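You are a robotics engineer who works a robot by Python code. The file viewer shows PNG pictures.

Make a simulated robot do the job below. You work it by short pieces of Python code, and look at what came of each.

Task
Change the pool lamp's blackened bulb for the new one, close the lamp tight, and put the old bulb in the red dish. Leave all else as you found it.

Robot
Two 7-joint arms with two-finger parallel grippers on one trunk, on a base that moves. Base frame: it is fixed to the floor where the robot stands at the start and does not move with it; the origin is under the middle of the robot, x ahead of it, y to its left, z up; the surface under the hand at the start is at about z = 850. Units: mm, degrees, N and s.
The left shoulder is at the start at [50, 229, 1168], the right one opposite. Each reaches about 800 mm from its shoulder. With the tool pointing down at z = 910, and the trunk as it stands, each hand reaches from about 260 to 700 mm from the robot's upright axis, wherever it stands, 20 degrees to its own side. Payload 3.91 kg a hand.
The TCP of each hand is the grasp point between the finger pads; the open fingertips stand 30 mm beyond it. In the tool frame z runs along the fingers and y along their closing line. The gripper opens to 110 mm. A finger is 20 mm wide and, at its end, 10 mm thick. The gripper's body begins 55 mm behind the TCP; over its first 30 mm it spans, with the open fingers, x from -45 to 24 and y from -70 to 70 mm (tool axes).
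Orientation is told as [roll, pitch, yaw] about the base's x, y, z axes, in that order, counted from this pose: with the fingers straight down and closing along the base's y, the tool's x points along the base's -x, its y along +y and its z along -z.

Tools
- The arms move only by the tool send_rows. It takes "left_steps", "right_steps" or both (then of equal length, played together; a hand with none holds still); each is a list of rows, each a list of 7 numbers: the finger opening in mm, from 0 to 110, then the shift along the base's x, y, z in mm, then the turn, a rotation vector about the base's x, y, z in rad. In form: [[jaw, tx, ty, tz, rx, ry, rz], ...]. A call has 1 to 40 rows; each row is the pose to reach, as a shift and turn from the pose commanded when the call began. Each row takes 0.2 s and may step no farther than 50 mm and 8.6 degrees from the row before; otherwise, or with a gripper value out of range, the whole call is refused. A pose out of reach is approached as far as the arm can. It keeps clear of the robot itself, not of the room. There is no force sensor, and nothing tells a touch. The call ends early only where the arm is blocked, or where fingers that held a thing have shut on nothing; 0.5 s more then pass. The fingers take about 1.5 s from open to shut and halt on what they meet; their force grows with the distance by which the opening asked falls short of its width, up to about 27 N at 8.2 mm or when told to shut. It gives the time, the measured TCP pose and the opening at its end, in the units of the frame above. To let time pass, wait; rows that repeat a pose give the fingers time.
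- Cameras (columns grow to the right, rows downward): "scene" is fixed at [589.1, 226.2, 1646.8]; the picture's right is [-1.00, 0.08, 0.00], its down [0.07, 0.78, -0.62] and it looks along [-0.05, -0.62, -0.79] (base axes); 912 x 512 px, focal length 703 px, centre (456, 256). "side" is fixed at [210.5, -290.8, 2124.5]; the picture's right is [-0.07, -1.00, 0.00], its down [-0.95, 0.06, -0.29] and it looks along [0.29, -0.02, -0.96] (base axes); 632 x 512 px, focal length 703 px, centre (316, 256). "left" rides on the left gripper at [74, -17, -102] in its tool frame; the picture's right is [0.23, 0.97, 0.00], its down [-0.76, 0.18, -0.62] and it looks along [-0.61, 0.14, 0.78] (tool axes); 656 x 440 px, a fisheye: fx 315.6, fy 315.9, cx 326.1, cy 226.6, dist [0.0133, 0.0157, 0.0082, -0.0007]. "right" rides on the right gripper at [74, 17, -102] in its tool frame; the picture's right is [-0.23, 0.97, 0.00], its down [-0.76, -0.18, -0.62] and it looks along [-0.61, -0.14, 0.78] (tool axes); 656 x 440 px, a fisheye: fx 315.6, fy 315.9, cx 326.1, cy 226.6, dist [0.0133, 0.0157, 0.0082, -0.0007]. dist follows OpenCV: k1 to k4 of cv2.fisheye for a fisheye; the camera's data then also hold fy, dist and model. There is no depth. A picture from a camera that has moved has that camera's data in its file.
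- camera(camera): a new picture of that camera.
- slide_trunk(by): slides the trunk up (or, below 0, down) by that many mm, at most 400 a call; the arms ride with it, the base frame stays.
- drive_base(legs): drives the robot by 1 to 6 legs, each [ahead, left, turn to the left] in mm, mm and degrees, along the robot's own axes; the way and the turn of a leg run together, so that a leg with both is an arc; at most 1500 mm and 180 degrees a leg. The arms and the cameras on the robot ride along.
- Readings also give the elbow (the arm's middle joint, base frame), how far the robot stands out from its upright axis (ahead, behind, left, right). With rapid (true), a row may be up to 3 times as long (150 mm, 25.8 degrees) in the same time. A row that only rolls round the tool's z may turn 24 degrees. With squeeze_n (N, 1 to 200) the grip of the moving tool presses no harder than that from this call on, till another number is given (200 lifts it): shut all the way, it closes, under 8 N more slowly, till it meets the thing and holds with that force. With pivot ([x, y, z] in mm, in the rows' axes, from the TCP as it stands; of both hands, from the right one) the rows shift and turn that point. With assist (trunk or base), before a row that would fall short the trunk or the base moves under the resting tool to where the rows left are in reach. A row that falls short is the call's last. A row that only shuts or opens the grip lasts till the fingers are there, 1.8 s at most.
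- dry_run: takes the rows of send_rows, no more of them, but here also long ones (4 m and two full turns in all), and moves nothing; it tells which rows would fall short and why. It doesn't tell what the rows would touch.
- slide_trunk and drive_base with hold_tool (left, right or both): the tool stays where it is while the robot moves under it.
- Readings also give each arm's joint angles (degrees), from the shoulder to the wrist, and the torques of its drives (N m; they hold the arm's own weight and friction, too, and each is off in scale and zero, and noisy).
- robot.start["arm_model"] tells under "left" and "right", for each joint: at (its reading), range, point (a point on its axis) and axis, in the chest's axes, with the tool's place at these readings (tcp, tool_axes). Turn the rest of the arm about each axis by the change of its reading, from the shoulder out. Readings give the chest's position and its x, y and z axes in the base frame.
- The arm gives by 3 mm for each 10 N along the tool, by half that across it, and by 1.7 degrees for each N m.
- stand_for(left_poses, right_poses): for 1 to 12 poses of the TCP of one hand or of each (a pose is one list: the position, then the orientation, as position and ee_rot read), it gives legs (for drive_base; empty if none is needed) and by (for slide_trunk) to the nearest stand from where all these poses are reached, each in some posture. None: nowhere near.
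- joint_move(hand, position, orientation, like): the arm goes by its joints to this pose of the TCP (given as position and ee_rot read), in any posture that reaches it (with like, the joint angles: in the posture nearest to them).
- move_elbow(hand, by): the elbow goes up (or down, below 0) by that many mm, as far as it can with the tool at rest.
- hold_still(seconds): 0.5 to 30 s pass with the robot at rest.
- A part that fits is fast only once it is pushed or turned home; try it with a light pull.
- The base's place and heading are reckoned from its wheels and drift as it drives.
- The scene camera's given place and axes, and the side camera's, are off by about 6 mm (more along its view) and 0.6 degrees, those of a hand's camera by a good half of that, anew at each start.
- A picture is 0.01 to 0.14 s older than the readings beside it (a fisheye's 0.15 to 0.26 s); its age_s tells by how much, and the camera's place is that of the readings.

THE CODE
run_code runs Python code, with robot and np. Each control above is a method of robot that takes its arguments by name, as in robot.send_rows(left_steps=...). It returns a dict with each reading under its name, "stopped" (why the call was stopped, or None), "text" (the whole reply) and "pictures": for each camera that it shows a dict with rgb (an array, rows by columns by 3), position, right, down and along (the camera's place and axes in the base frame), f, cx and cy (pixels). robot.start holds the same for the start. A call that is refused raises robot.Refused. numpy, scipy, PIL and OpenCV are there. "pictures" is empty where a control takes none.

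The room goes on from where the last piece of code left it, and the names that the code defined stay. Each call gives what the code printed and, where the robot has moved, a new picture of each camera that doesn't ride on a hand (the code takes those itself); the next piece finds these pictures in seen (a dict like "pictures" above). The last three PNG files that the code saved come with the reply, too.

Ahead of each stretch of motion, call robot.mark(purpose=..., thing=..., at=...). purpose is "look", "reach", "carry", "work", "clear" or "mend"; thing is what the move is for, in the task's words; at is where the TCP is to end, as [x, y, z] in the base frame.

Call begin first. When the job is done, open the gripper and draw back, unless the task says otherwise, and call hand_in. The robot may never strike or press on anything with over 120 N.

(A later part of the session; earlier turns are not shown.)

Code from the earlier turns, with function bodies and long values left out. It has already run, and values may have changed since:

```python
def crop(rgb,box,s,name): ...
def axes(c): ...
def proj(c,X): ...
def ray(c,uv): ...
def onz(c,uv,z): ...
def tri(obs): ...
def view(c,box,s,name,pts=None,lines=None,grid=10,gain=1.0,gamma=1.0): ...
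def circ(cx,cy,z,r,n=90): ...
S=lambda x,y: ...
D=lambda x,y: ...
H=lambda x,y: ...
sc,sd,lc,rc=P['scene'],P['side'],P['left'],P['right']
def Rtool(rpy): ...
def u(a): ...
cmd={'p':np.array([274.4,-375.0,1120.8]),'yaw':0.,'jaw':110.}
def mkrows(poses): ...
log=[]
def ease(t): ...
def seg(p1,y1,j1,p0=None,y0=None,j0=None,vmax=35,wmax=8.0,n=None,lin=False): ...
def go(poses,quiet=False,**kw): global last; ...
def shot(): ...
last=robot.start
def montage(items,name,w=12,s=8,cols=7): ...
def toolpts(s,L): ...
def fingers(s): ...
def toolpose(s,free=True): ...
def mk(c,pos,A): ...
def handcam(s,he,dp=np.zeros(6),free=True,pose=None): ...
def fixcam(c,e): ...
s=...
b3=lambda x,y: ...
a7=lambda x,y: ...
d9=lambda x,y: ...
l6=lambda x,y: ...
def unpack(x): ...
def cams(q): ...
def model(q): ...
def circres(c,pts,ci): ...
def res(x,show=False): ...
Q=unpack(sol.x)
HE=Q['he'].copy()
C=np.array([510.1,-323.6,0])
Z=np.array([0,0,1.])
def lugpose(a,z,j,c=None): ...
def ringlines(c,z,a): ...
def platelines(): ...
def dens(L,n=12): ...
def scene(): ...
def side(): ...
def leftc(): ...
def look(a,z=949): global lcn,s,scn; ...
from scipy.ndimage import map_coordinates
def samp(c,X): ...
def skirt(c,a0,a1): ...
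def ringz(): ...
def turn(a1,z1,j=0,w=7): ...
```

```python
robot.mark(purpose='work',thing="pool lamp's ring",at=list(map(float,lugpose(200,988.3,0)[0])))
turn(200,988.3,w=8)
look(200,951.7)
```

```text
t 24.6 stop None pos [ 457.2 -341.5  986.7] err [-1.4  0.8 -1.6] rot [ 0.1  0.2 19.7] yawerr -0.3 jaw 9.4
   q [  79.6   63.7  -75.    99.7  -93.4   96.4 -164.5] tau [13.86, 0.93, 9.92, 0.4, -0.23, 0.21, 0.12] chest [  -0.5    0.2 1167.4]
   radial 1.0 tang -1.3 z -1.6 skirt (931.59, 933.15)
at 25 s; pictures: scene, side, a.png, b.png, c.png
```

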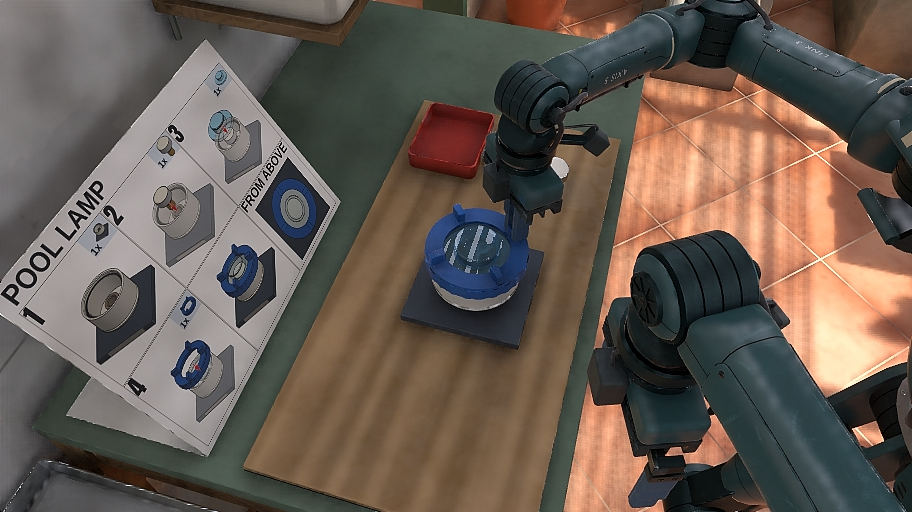

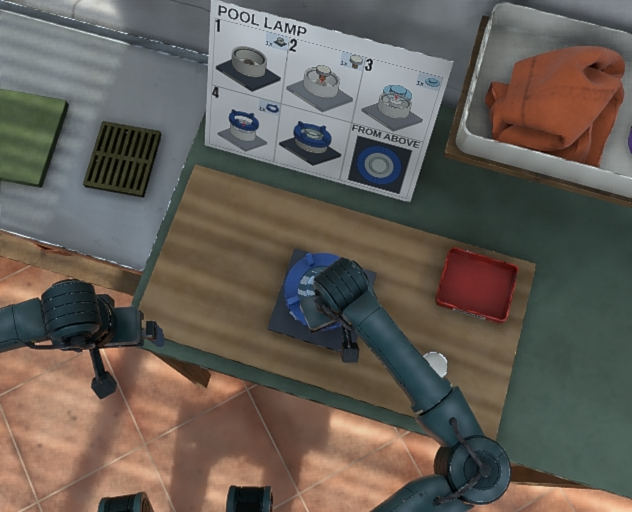

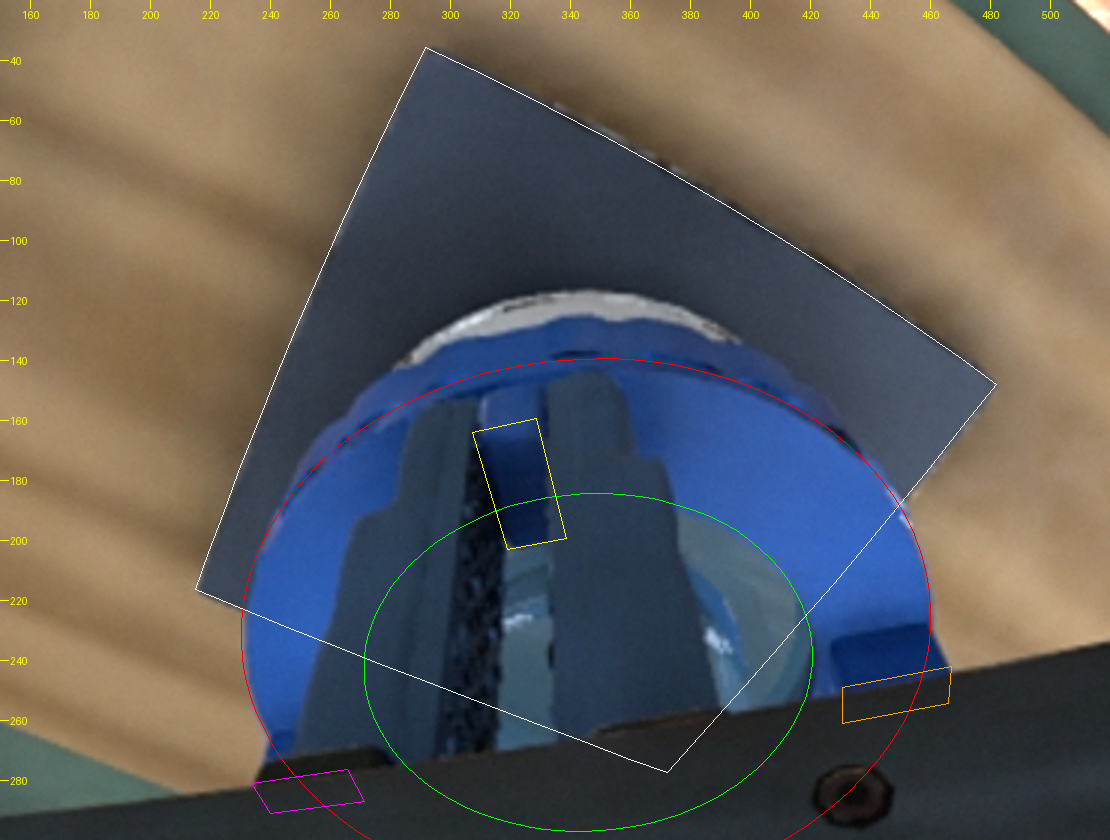

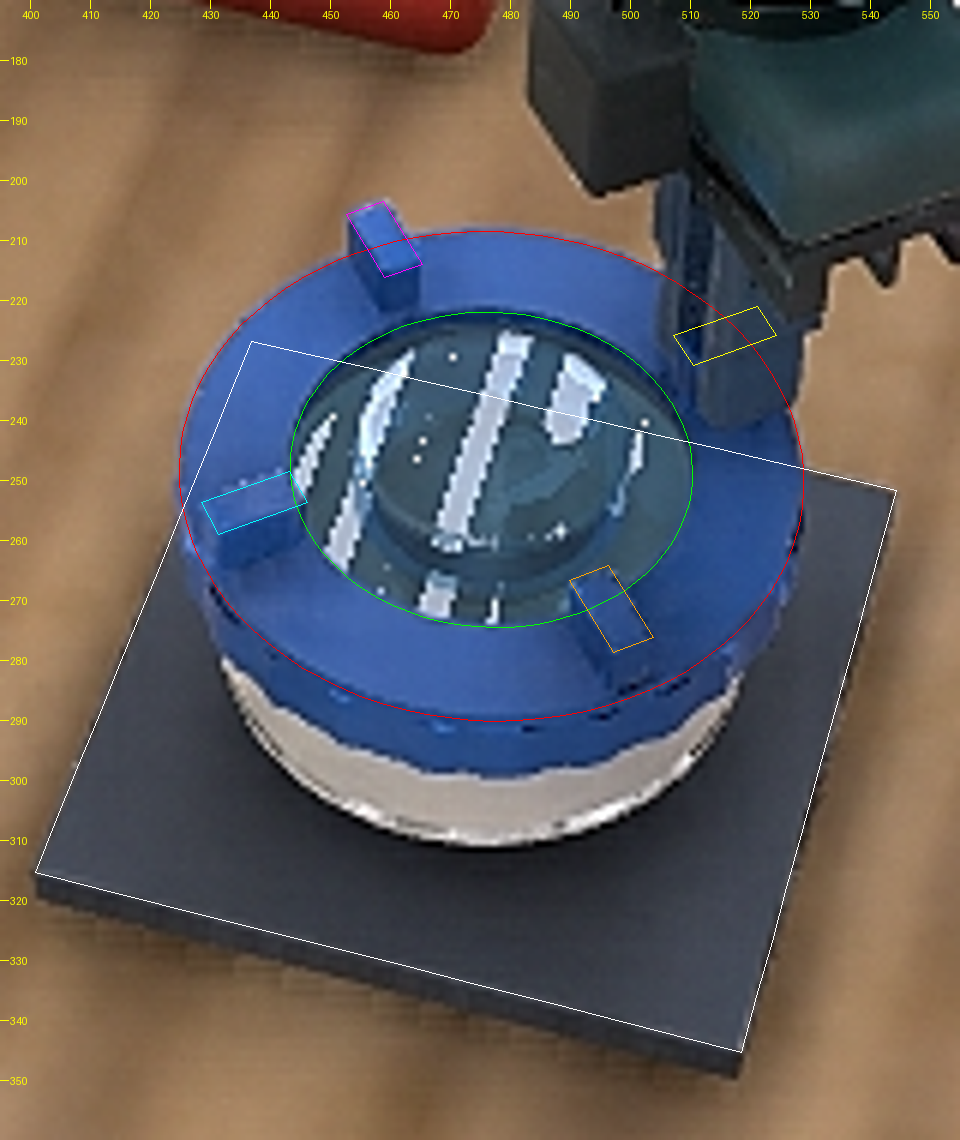

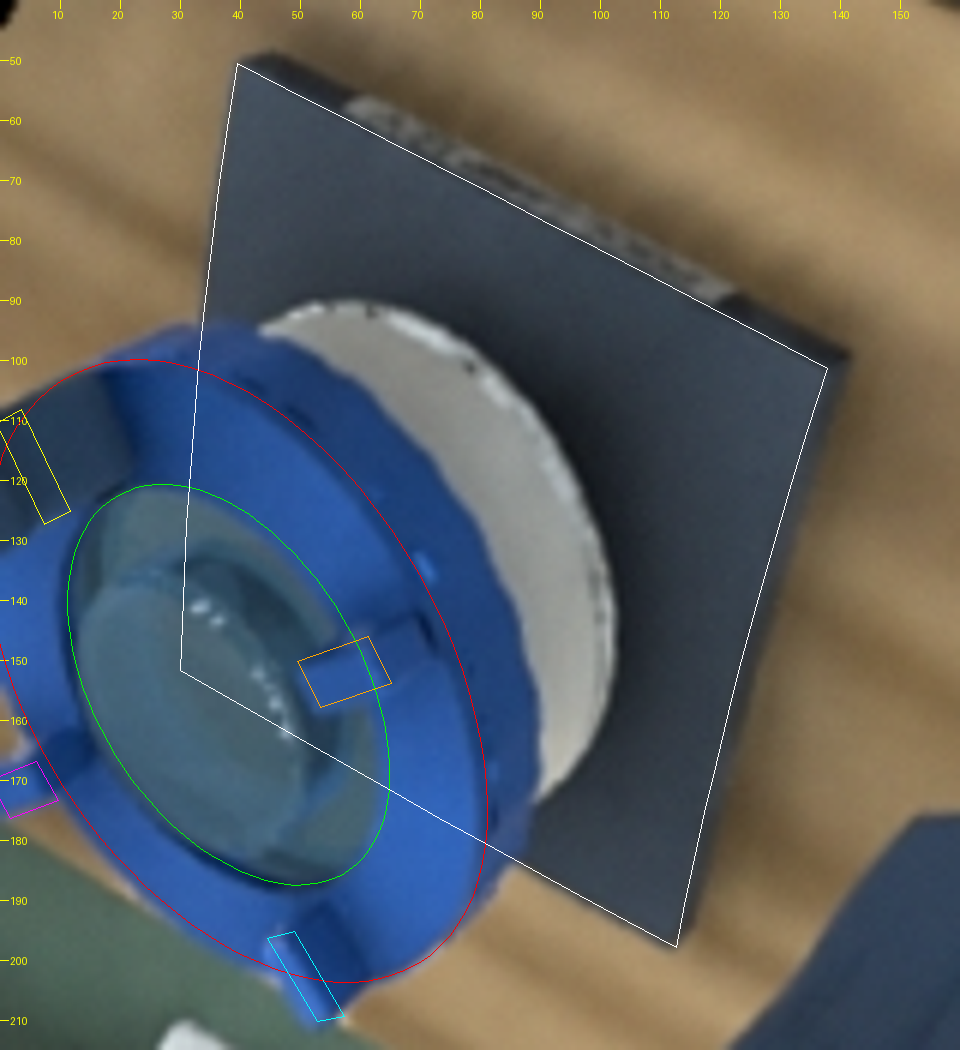

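```python
def sm(t): t=np.clip(t,0,1); return t*t*(3-2*t)
def regrip(a1,z1,up=25,j=30):
    p0=cmd['p'].copy(); y0=cmd['yaw']; p1,y1,_=lugpose(a1,z1,j); m=int(np.ceil(abs(y1-y0)/8.5)); n=m+4; zt=max(p0[2],z1)+up; out=[]
    for i in range(1,n+1):
        p=p0+(p1-p0)*sm((i-2)/(n-6)); p[2]=p0[2]+(zt-p0[2])*sm(i/3)+(z1-zt)*sm((i-(n-4))/4)
        out.append((p,y0+(y1-y0)*np.clip((i-1)/m,0,1),j))
    return out
robot.mark(purpose='reach',thing="pool lamp's ring",at=list(map(float,lugpose(-70,985,0)[0])))
go([lugpose(200,988.3,30)]); print(ringz())
go(regrip(-70.2,985))
look(-70.2,952.4)
```

```text
t 25.1 stop None pos [ 458.1 -342.2  988.1] err [-0.5  0.1 -0.2] rot [ 0.1  0.1 19.7] yawerr -0.3 jaw 30.2
   q [  79.7   63.6  -75.    99.6  -93.3   96.6 -164.6] tau [13.06, 0.95, 8.67, 0.61, -0.06, 0.01, 0.16] chest [  -0.5   -0.4 1168.3]
(931.63, 933.12)
t 32.7 stop None pos [ 529.3 -373.5  985.3] err [0.6 1.7 0.3] rot [  0.    0.  109.9] yawerr 0.1 jaw 30.2
   q [ 78.8  53.9 -71.1  77.7 -98.6  98.   92.3] tau [15.14, 1.58, 8.31, 1.25, -0.15, -0.1, 0.15] chest [  -0.5   -0.4 1168.5]
at 33 s; pictures: scene, side, a.png, b.png, c.png
```

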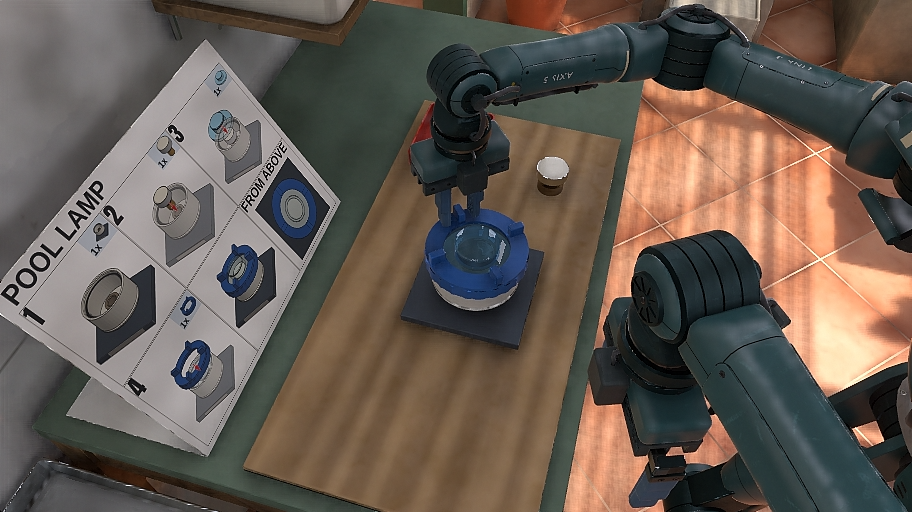

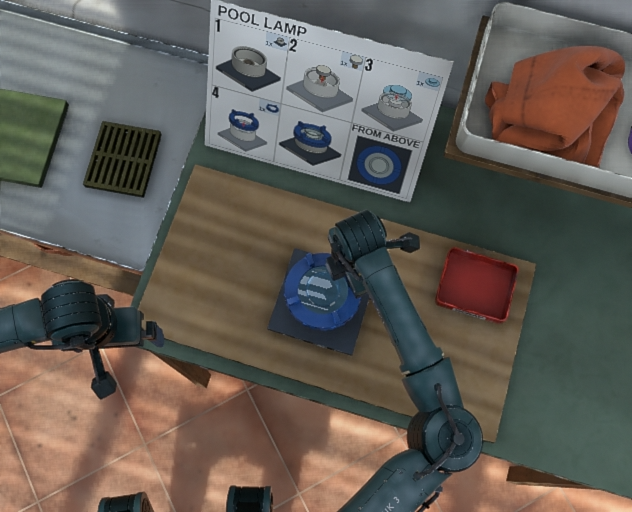

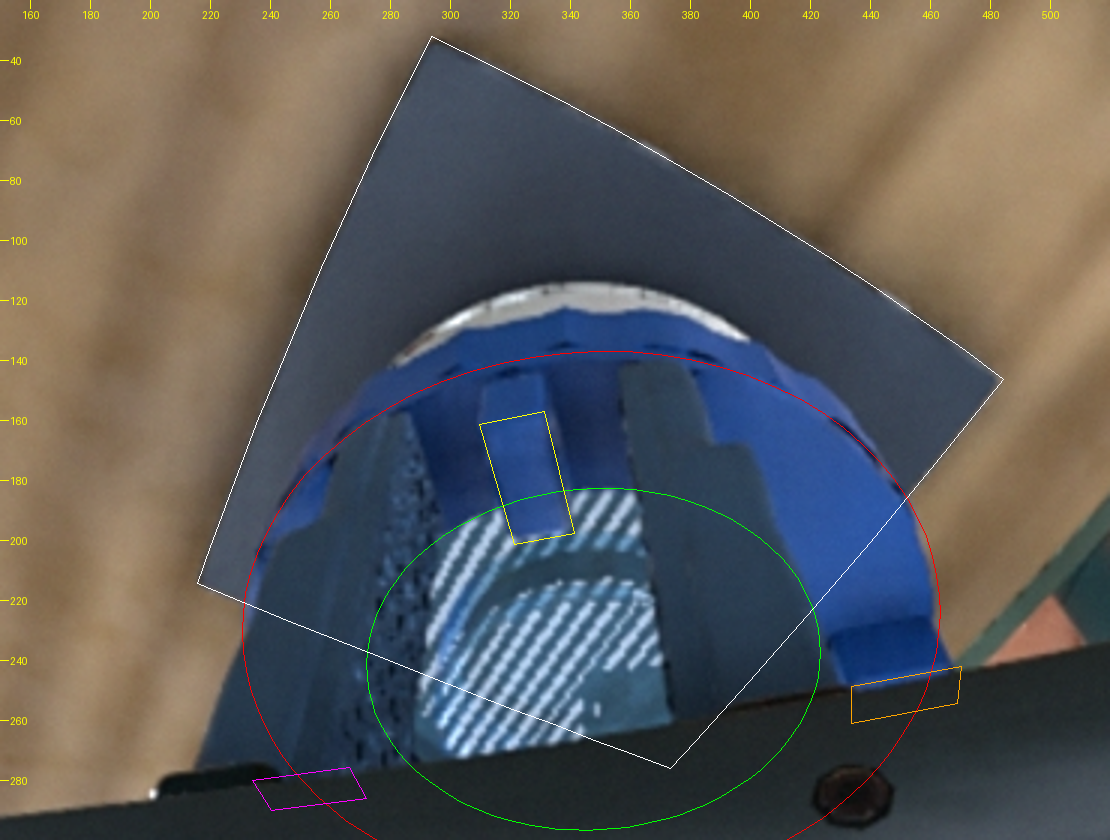

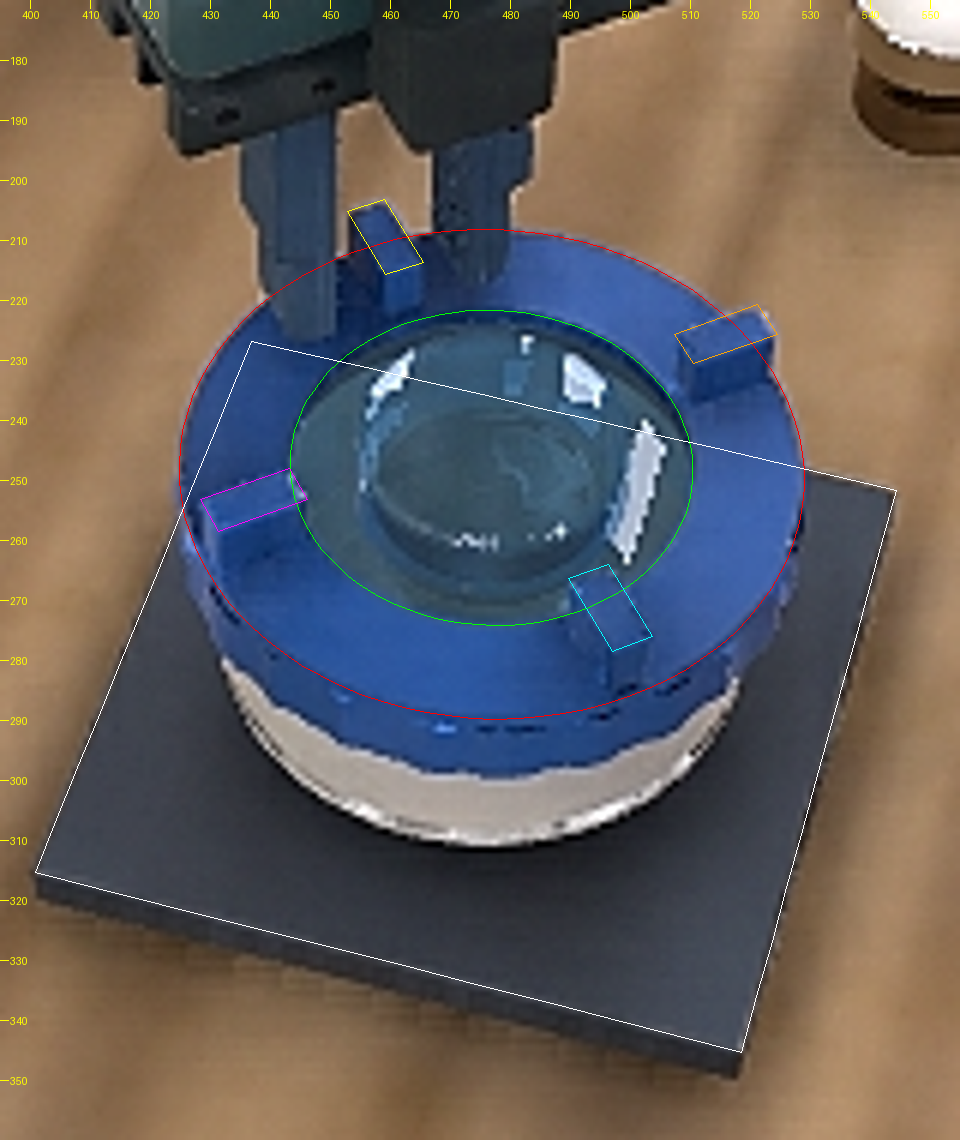

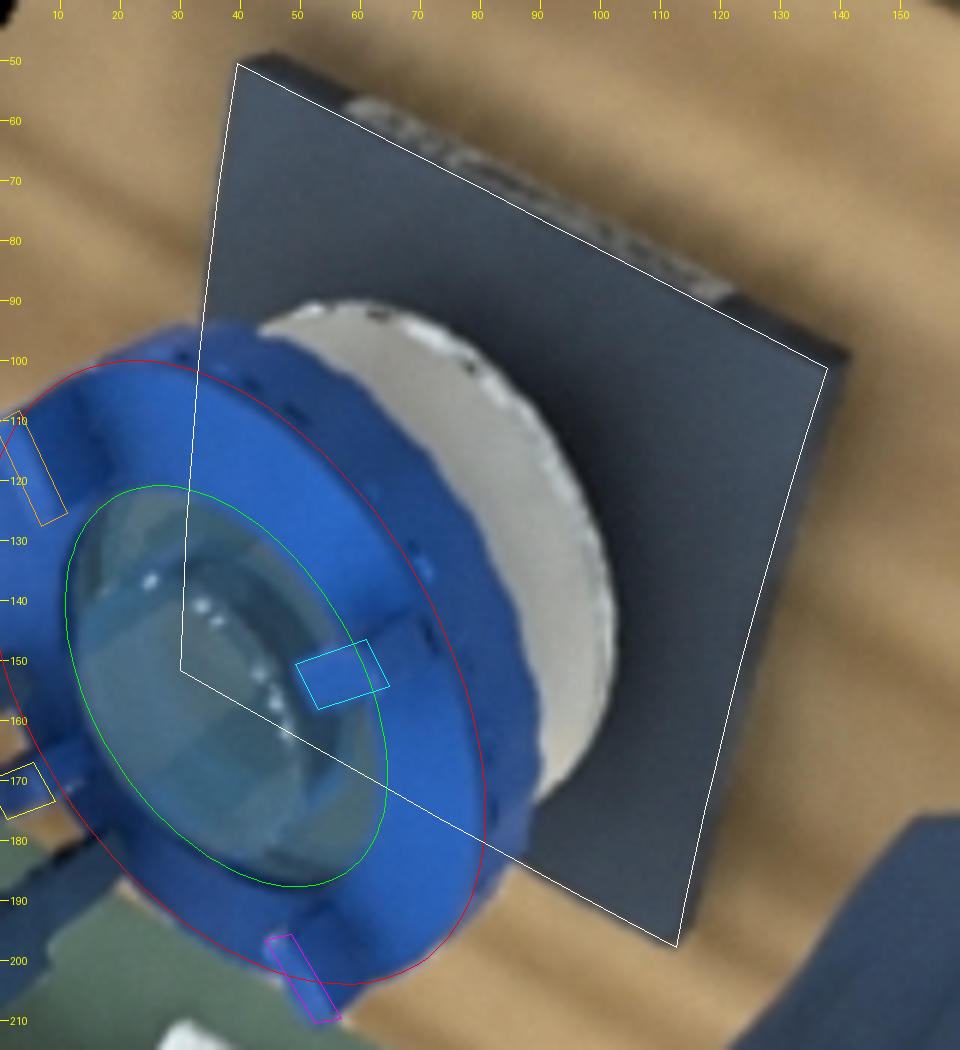

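```python
robot.mark(purpose='work',thing="pool lamp's ring",at=list(map(float,lugpose(200,991,0)[0])))
go([lugpose(-70.2,985,0)]); sg2=shot()
for a in (0,90,200):
    turn(a,988+(a+70)/90,w=8); th=a+381; k=ringz(); ex=(k[0]-928.2-th/90,k[1]-929.7-th/90); print('total',th,'excess',np.array(ex))
    if min(ex)>1.0: break
look(a,949+th/90)
```

```text
t 33.4 stop None pos [ 529.1 -373.6  985.2] err [0.4 1.6 0.2] rot [  0.    0.  109.9] yawerr 0.1 jaw 9.2
   q [ 78.8  53.9 -71.1  77.7 -98.6  98.   92.3] tau [15.75, 0.85, 8.5, 1.09, -0.15, -0.01, 0.15] chest [  -0.5   -0.4 1168.5]
t 35.6 stop None pos [ 564.1 -323.4  986.1] err [-0.8  0.2 -2.7] rot [  0.3  -0.2 179.9] yawerr -0.1 jaw 9.1
   q [ 82.8  43.8 -75.7  69.7 -98.3  97.1  24.9] tau [22.77, -0.56, 11.48, 1.4, -0.13, -0.5, 0.13] chest [  -0.1   -0.9 1168.6]
   radial -0.8 tang 0.2 z -2.7 skirt (932.51, 933.86)
total 381 excess [ 0.1 -0.1]
t 38.4 stop None pos [ 509.6 -269.9  987.5] err [-0.5 -1.1 -2.3] rot [  0.1  -0.2 -89.8] yawerr 0.2 jaw 9.1
   q [ 82.1  48.2 -76.9  89.8 -95.6  97.2 -49.7] tau [20.74, 0.57, 13.31, 1.27, 0.58, 0.17, 0.14] chest [   1.5   -1.2 1168.6]
   radial -1.1 tang 0.5 z -2.3 skirt (933.71, 934.88)
total 471 excess [ 0.3 -0.1]
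t 41.5 stop None pos [ 460.1 -343.9  990.9] err [ 1.5 -1.6 -0.1] rot [ 0.4 -0.1 20. ] yawerr 0.0 jaw 9.1
   q [  82.1   64.   -77.4   99.6  -92.3   95.8 -164.9] tau [21.78, 2.03, 17.37, 1.03, 0.15, 0.44, 0.14] chest [   1.3   -1.2 1167.4]
   radial -0.9 tang 2.0 z -0.1 skirt (938.24, 937.78)
total 581 excess [3.6 1.6]
at 42 s; pictures: scene, side, a.png, b.png, c.png
```

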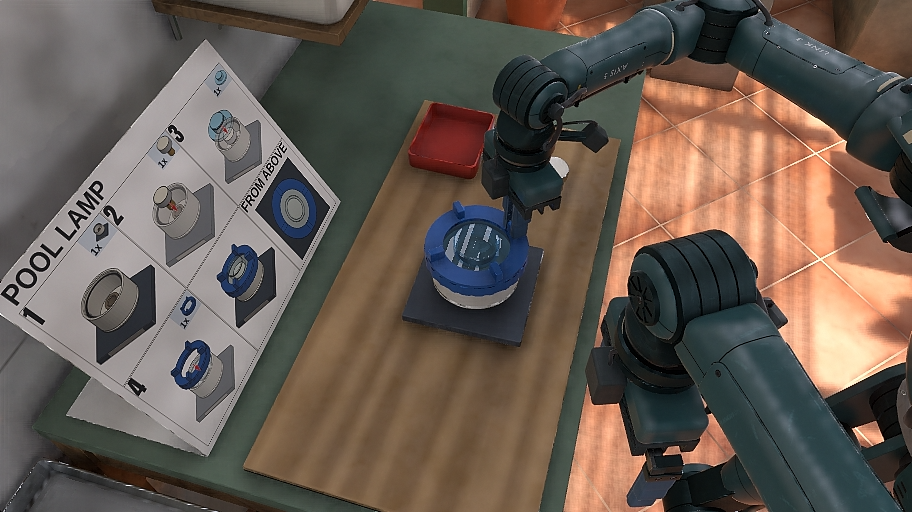

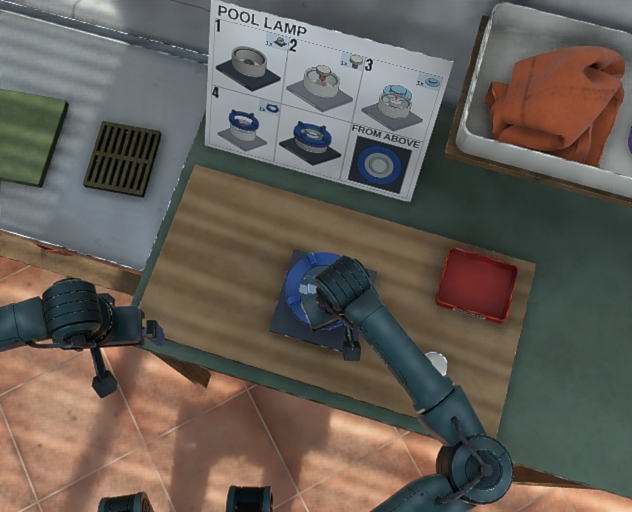

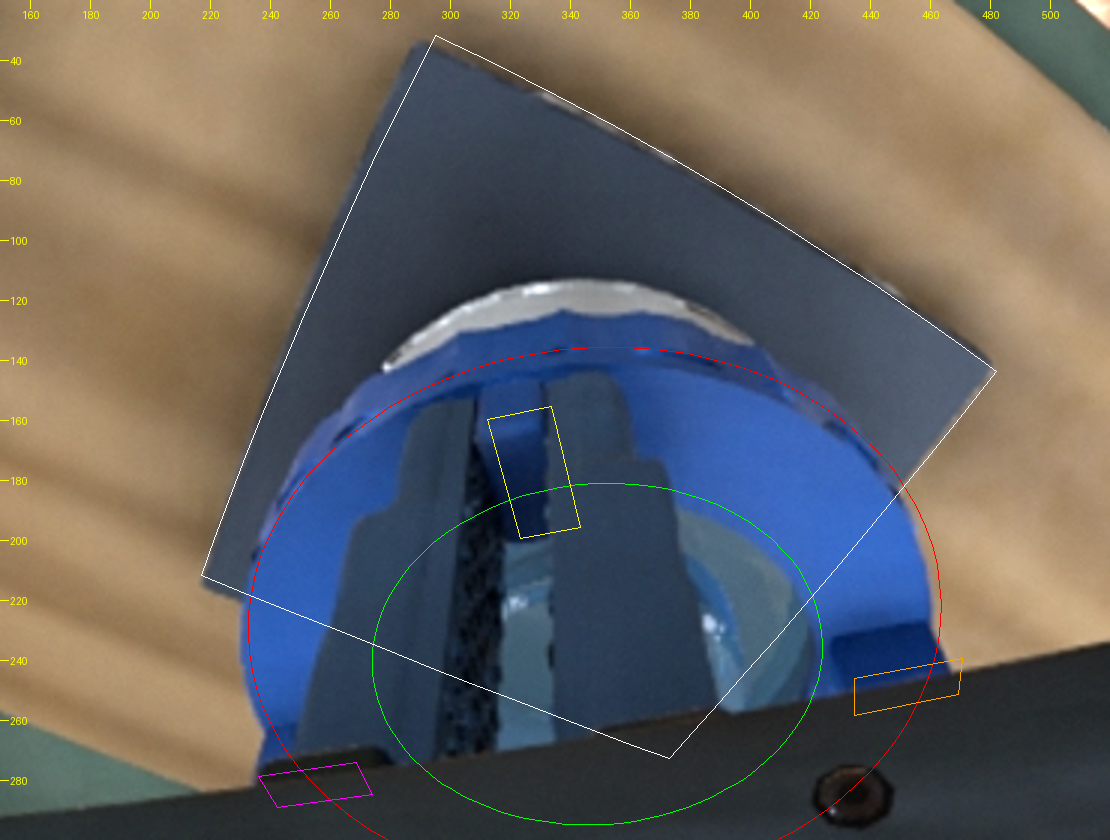

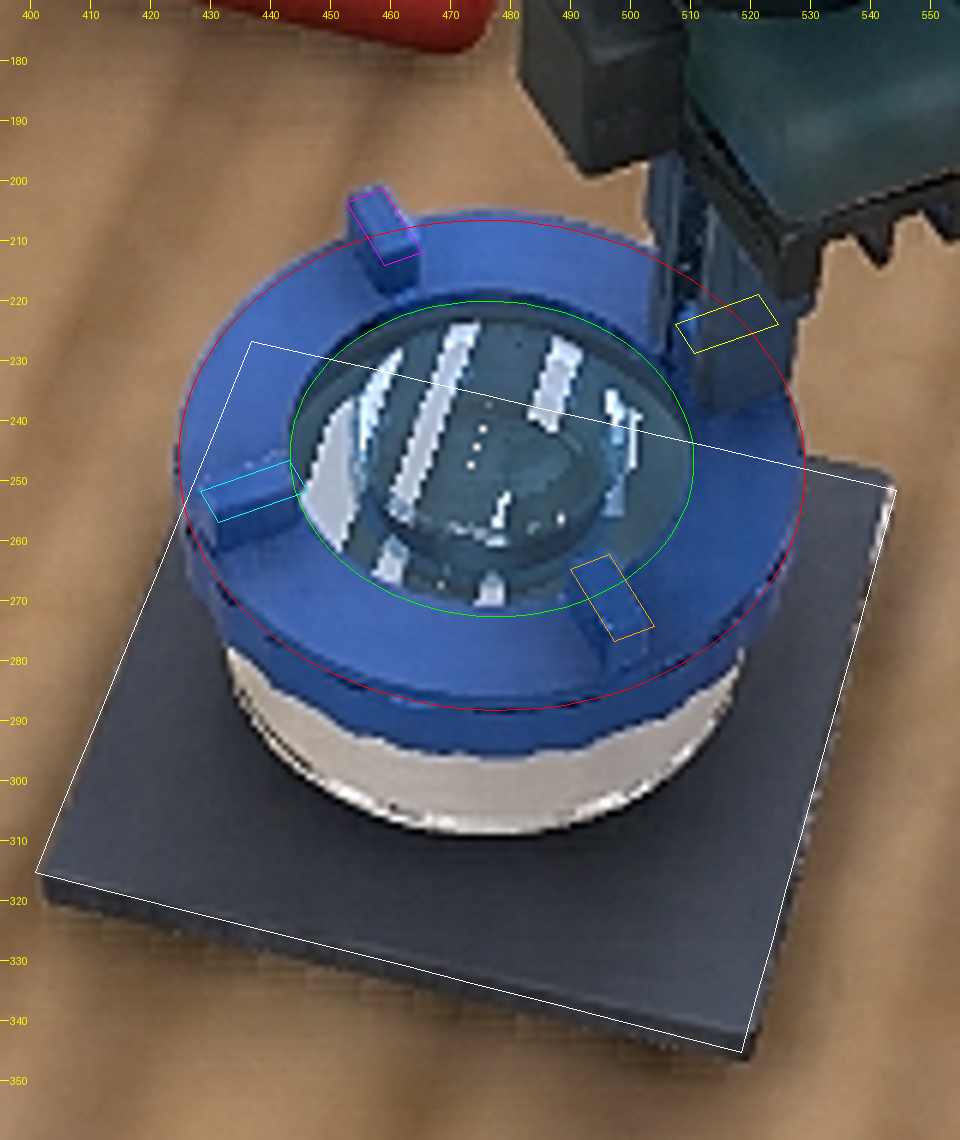

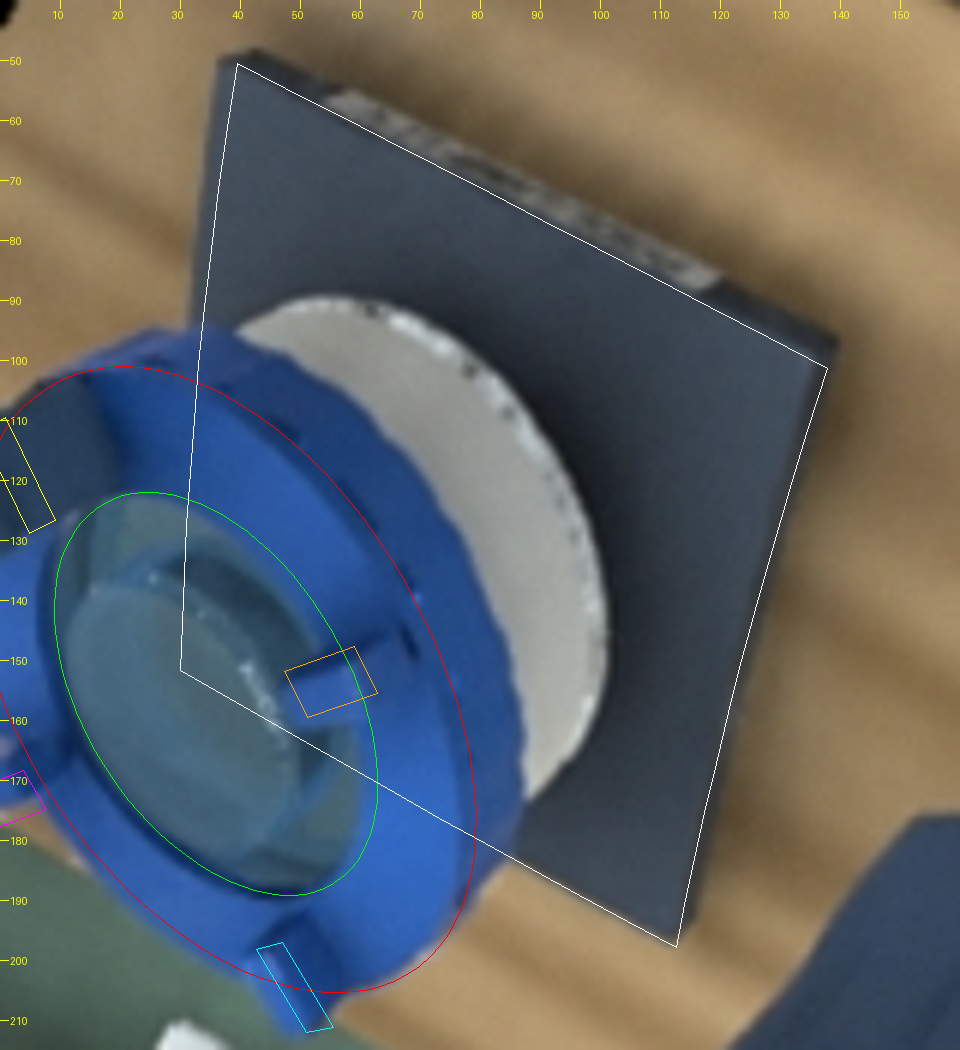

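```python
for c_,r_ in log: print(r_['time'],r_['robot x, y, heading'],r_['left_position'],r_['left_ee_rot'],r_['chest position'])
robot.mark(purpose='mend',thing="pool lamp",at=list(map(float,lugpose(200,987.5,0)[0])))
go([lugpose(200,z,0) for z in (990,989,988,987.5)]); print(ringz())
print(last['text'])
look(200,955.4)
```

```text
4.0 [0.2, -2.1, 0.0] [417.2, -11.9, 1107.8] [0.0, 0.0, -0.1] [-0.7, 0.2, 1169.9]
7.7 [0.2, -2.1, 0.0] [417.1, -11.9, 1107.8] [0.0, 0.0, -0.1] [-0.9, -0.5, 1168.0]
11.0 [0.2, -2.1, 0.0] [417.2, -11.9, 1107.8] [0.0, 0.0, -0.1] [-0.9, -0.5, 1168.0]
12.4 [0.2, -2.1, 0.0] [417.2, -11.9, 1107.8] [0.0, 0.0, -0.1] [0.3, 1.5, 1169.4]
13.2 [0.2, -2.1, 0.0] [417.3, -11.9, 1107.7] [0.0, 0.0, -0.1] [0.4, 1.4, 1169.4]
14.8 [0.2, -2.1, 0.0] [416.9, -11.8, 1107.9] [0.0, 0.0, -0.1] [-0.0, 1.6, 1169.4]
17.1 [0.2, -2.1, 0.0] [417.3, -11.9, 1107.7] [0.0, 0.0, -0.1] [0.4, 1.5, 1169.4]
20.9 [0.2, -2.1, 0.0] [417.5, -11.1, 1106.8] [0.0, 0.1, -0.1] [-0.3, 0.5, 1167.8]
24.6 [0.2, -2.1, 0.0] [417.2, -11.3, 1106.8] [0.0, 0.0, -0.1] [-0.5, 0.2, 1167.4]
25.1 [0.2, -2.1, 0.0] [415.5, -11.1, 1106.9] [0.0, 0.0, -0.1] [-0.5, -0.4, 1168.3]
32.7 [0.2, -2.1, 0.0] [415.5, -11.1, 1106.9] [0.0, 0.0, -0.1] [-0.5, -0.4, 1168.5]
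33.4 [0.2, -2.1, 0.0] [415.5, -11.1, 1107.0] [0.0, 0.0, -0.1] [-0.5, -0.4, 1168.5]
35.6 [0.2, -2.2, 0.0] [415.8, -11.6, 1106.9] [0.0, 0.0, -0.1] [-0.1, -0.9, 1168.6]
38.4 [0.2, -2.1, 0.0] [417.3, -9.1, 1106.4] [0.0, 0.1, -0.1] [1.5, -1.2, 1168.6]
41.5 [0.2, -2.1, 0.0] [417.8, -11.3, 1105.5] [0.1, 0.1, -0.1] [1.3, -1.2, 1167.4]
t 42.5 stop None pos [ 458.5 -343.1  990. ] err [-0.1 -0.8  2.5] rot [ 0.2 -0.2 19.7] yawerr -0.3 jaw 9.1
   q [  81.9   64.   -77.5   99.9  -92.6   95.5 -164.4] tau [20.44, 0.05, 16.3, 0.94, -0.22, -0.52, 0.13] chest [   0.6   -1.6 1168.7]
(937.05, 937.17)
time: 42.5
left_position: [416.9, -12.1, 1106.2]
left_ee_rot: [0.1, 0.0, -0.1]
left_gripper_width: 110.1
left_joint angles: [113.0, 12.7, -94.4, 90.9, -67.6, 90.5, -102.6]
left_joint torques: [12.83, 0.95, 6.08, -2.05, -0.01, 0.0, -0.1]
left_elbow: [335.2, 277.4, 1287.2]
right_position: [458.5, -343.1, 990.0]
right_ee_rot: [0.2, -0.2, 19.7]
right_gripper_width: 9.1
right_joint angles: [81.9, 64.0, -77.5, 99.9, -92.6, 95.5, -164.4]
right_joint torques: [20.44, 0.05, 16.3, 0.94, -0.22, -0.52, 0.13]
right_elbow: [202.5, -497.9, 1151.7]
right joints allow a turn about the tool's z of: [330.0, 0.0]
trunk travel left (down, up): [-388.0, 115.0]
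robot x, y, heading: [0.1, -2.1, 0.0]
stands out: [506.0, 295.0, 332.0, 565.0]
chest position: [0.6, -1.6, 1168.7]
chest axes: [[1.0, -0.0002, -0.0007], [0.0002, 1.0, 0.001], [0.0007, -0.001, 1.0]]
at 43 s; pictures: scene, side, a.png, b.png, c.png
```

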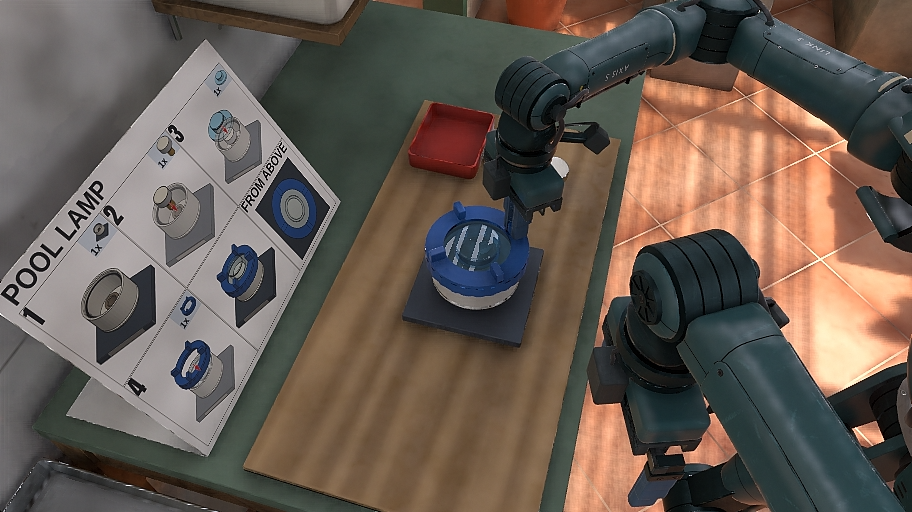

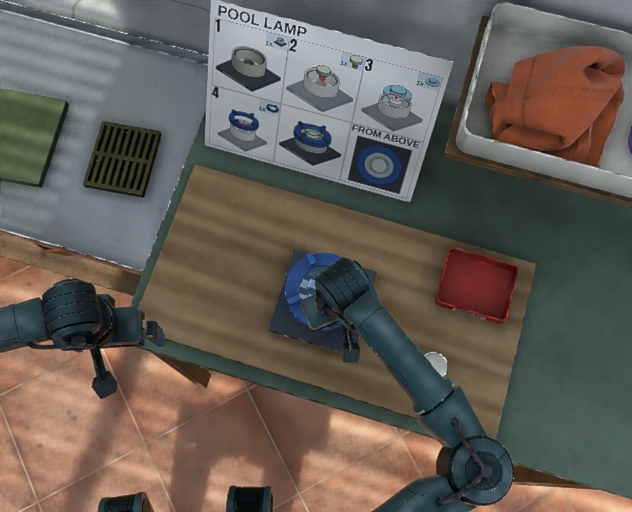

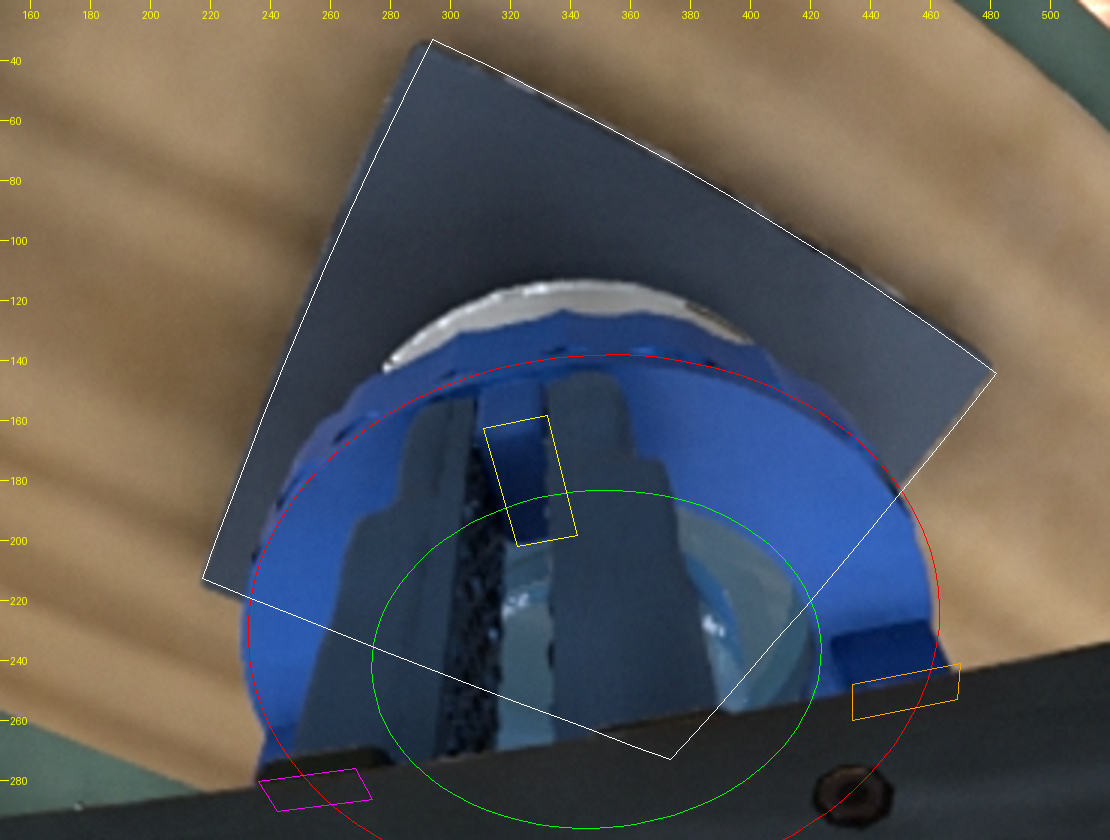

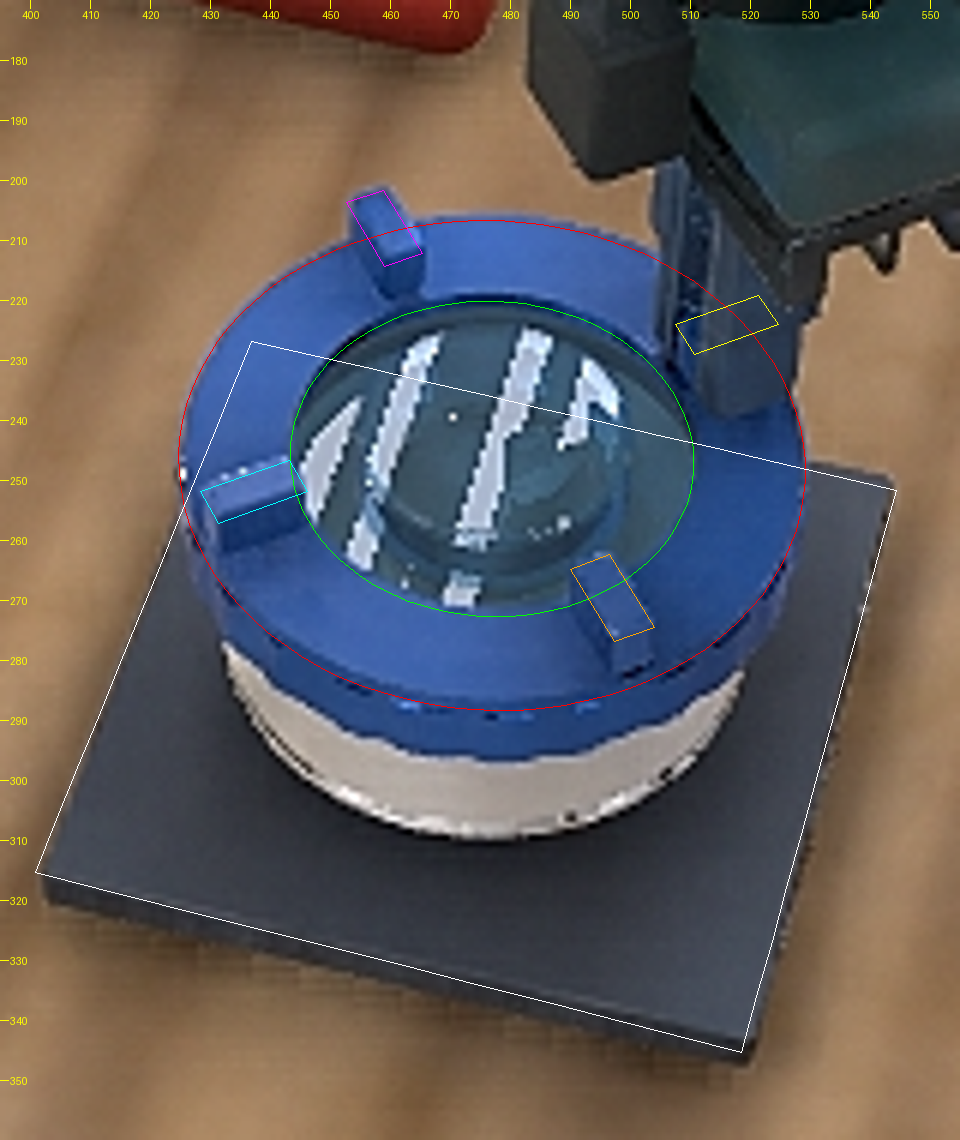

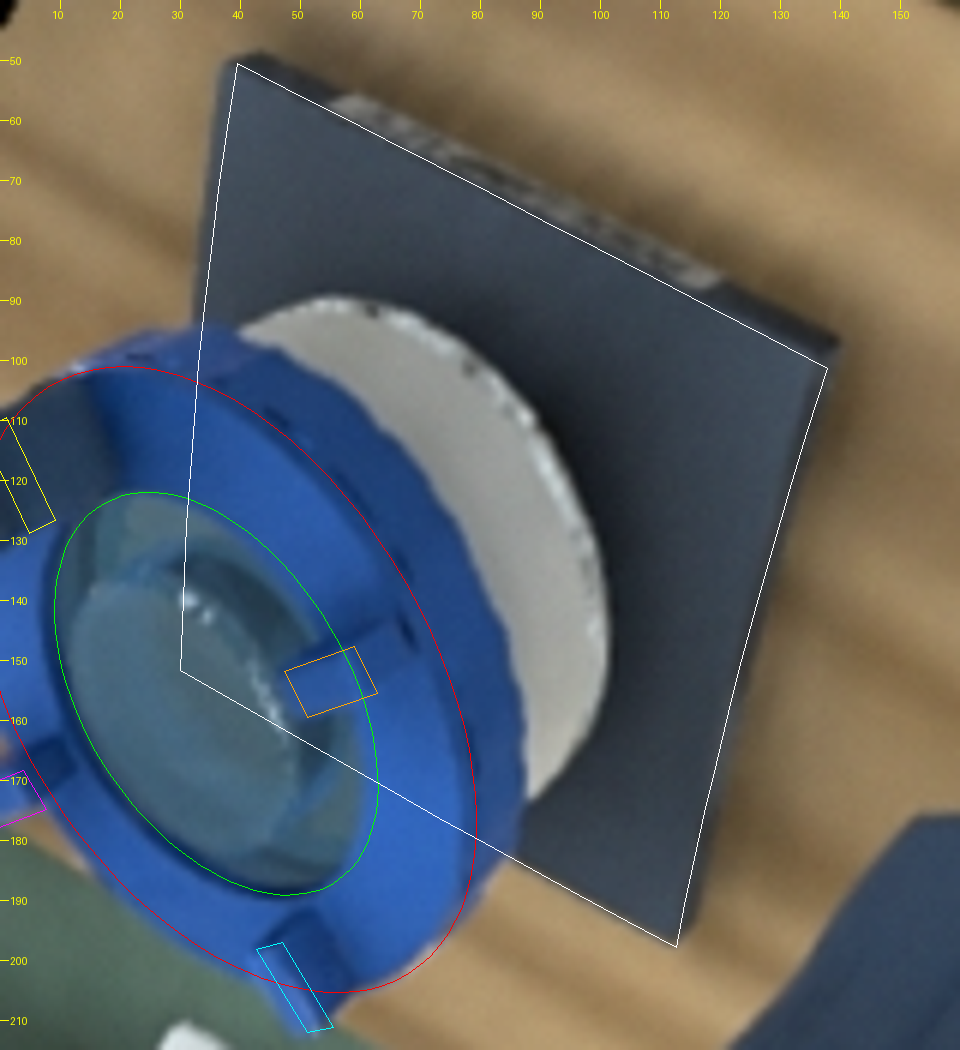

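```python
robot.mark(purpose='mend',thing="pool lamp",at=list(map(float,lugpose(200,987,0)[0])))
go([lugpose(200,z,0) for z in (986,984.5,983.5)]); print(ringz())
look(200,955.4)
```

```text
t 43.3 stop None pos [ 457.1 -342.   988.6] err [-1.5  0.3  5.1] rot [ 0.1 -0.1 19.9] yawerr -0.1 jaw 9.1
   q [  81.7   64.1  -77.5   99.9  -92.7   95.4 -164.5] tau [15.76, 0.85, 12.52, 0.92, -0.04, -0.11, 0.13] chest [   0.4   -1.1 1168.8]
(936.57, 936.52)
at 43 s; pictures: scene, side, a.png, b.png, c.png
```

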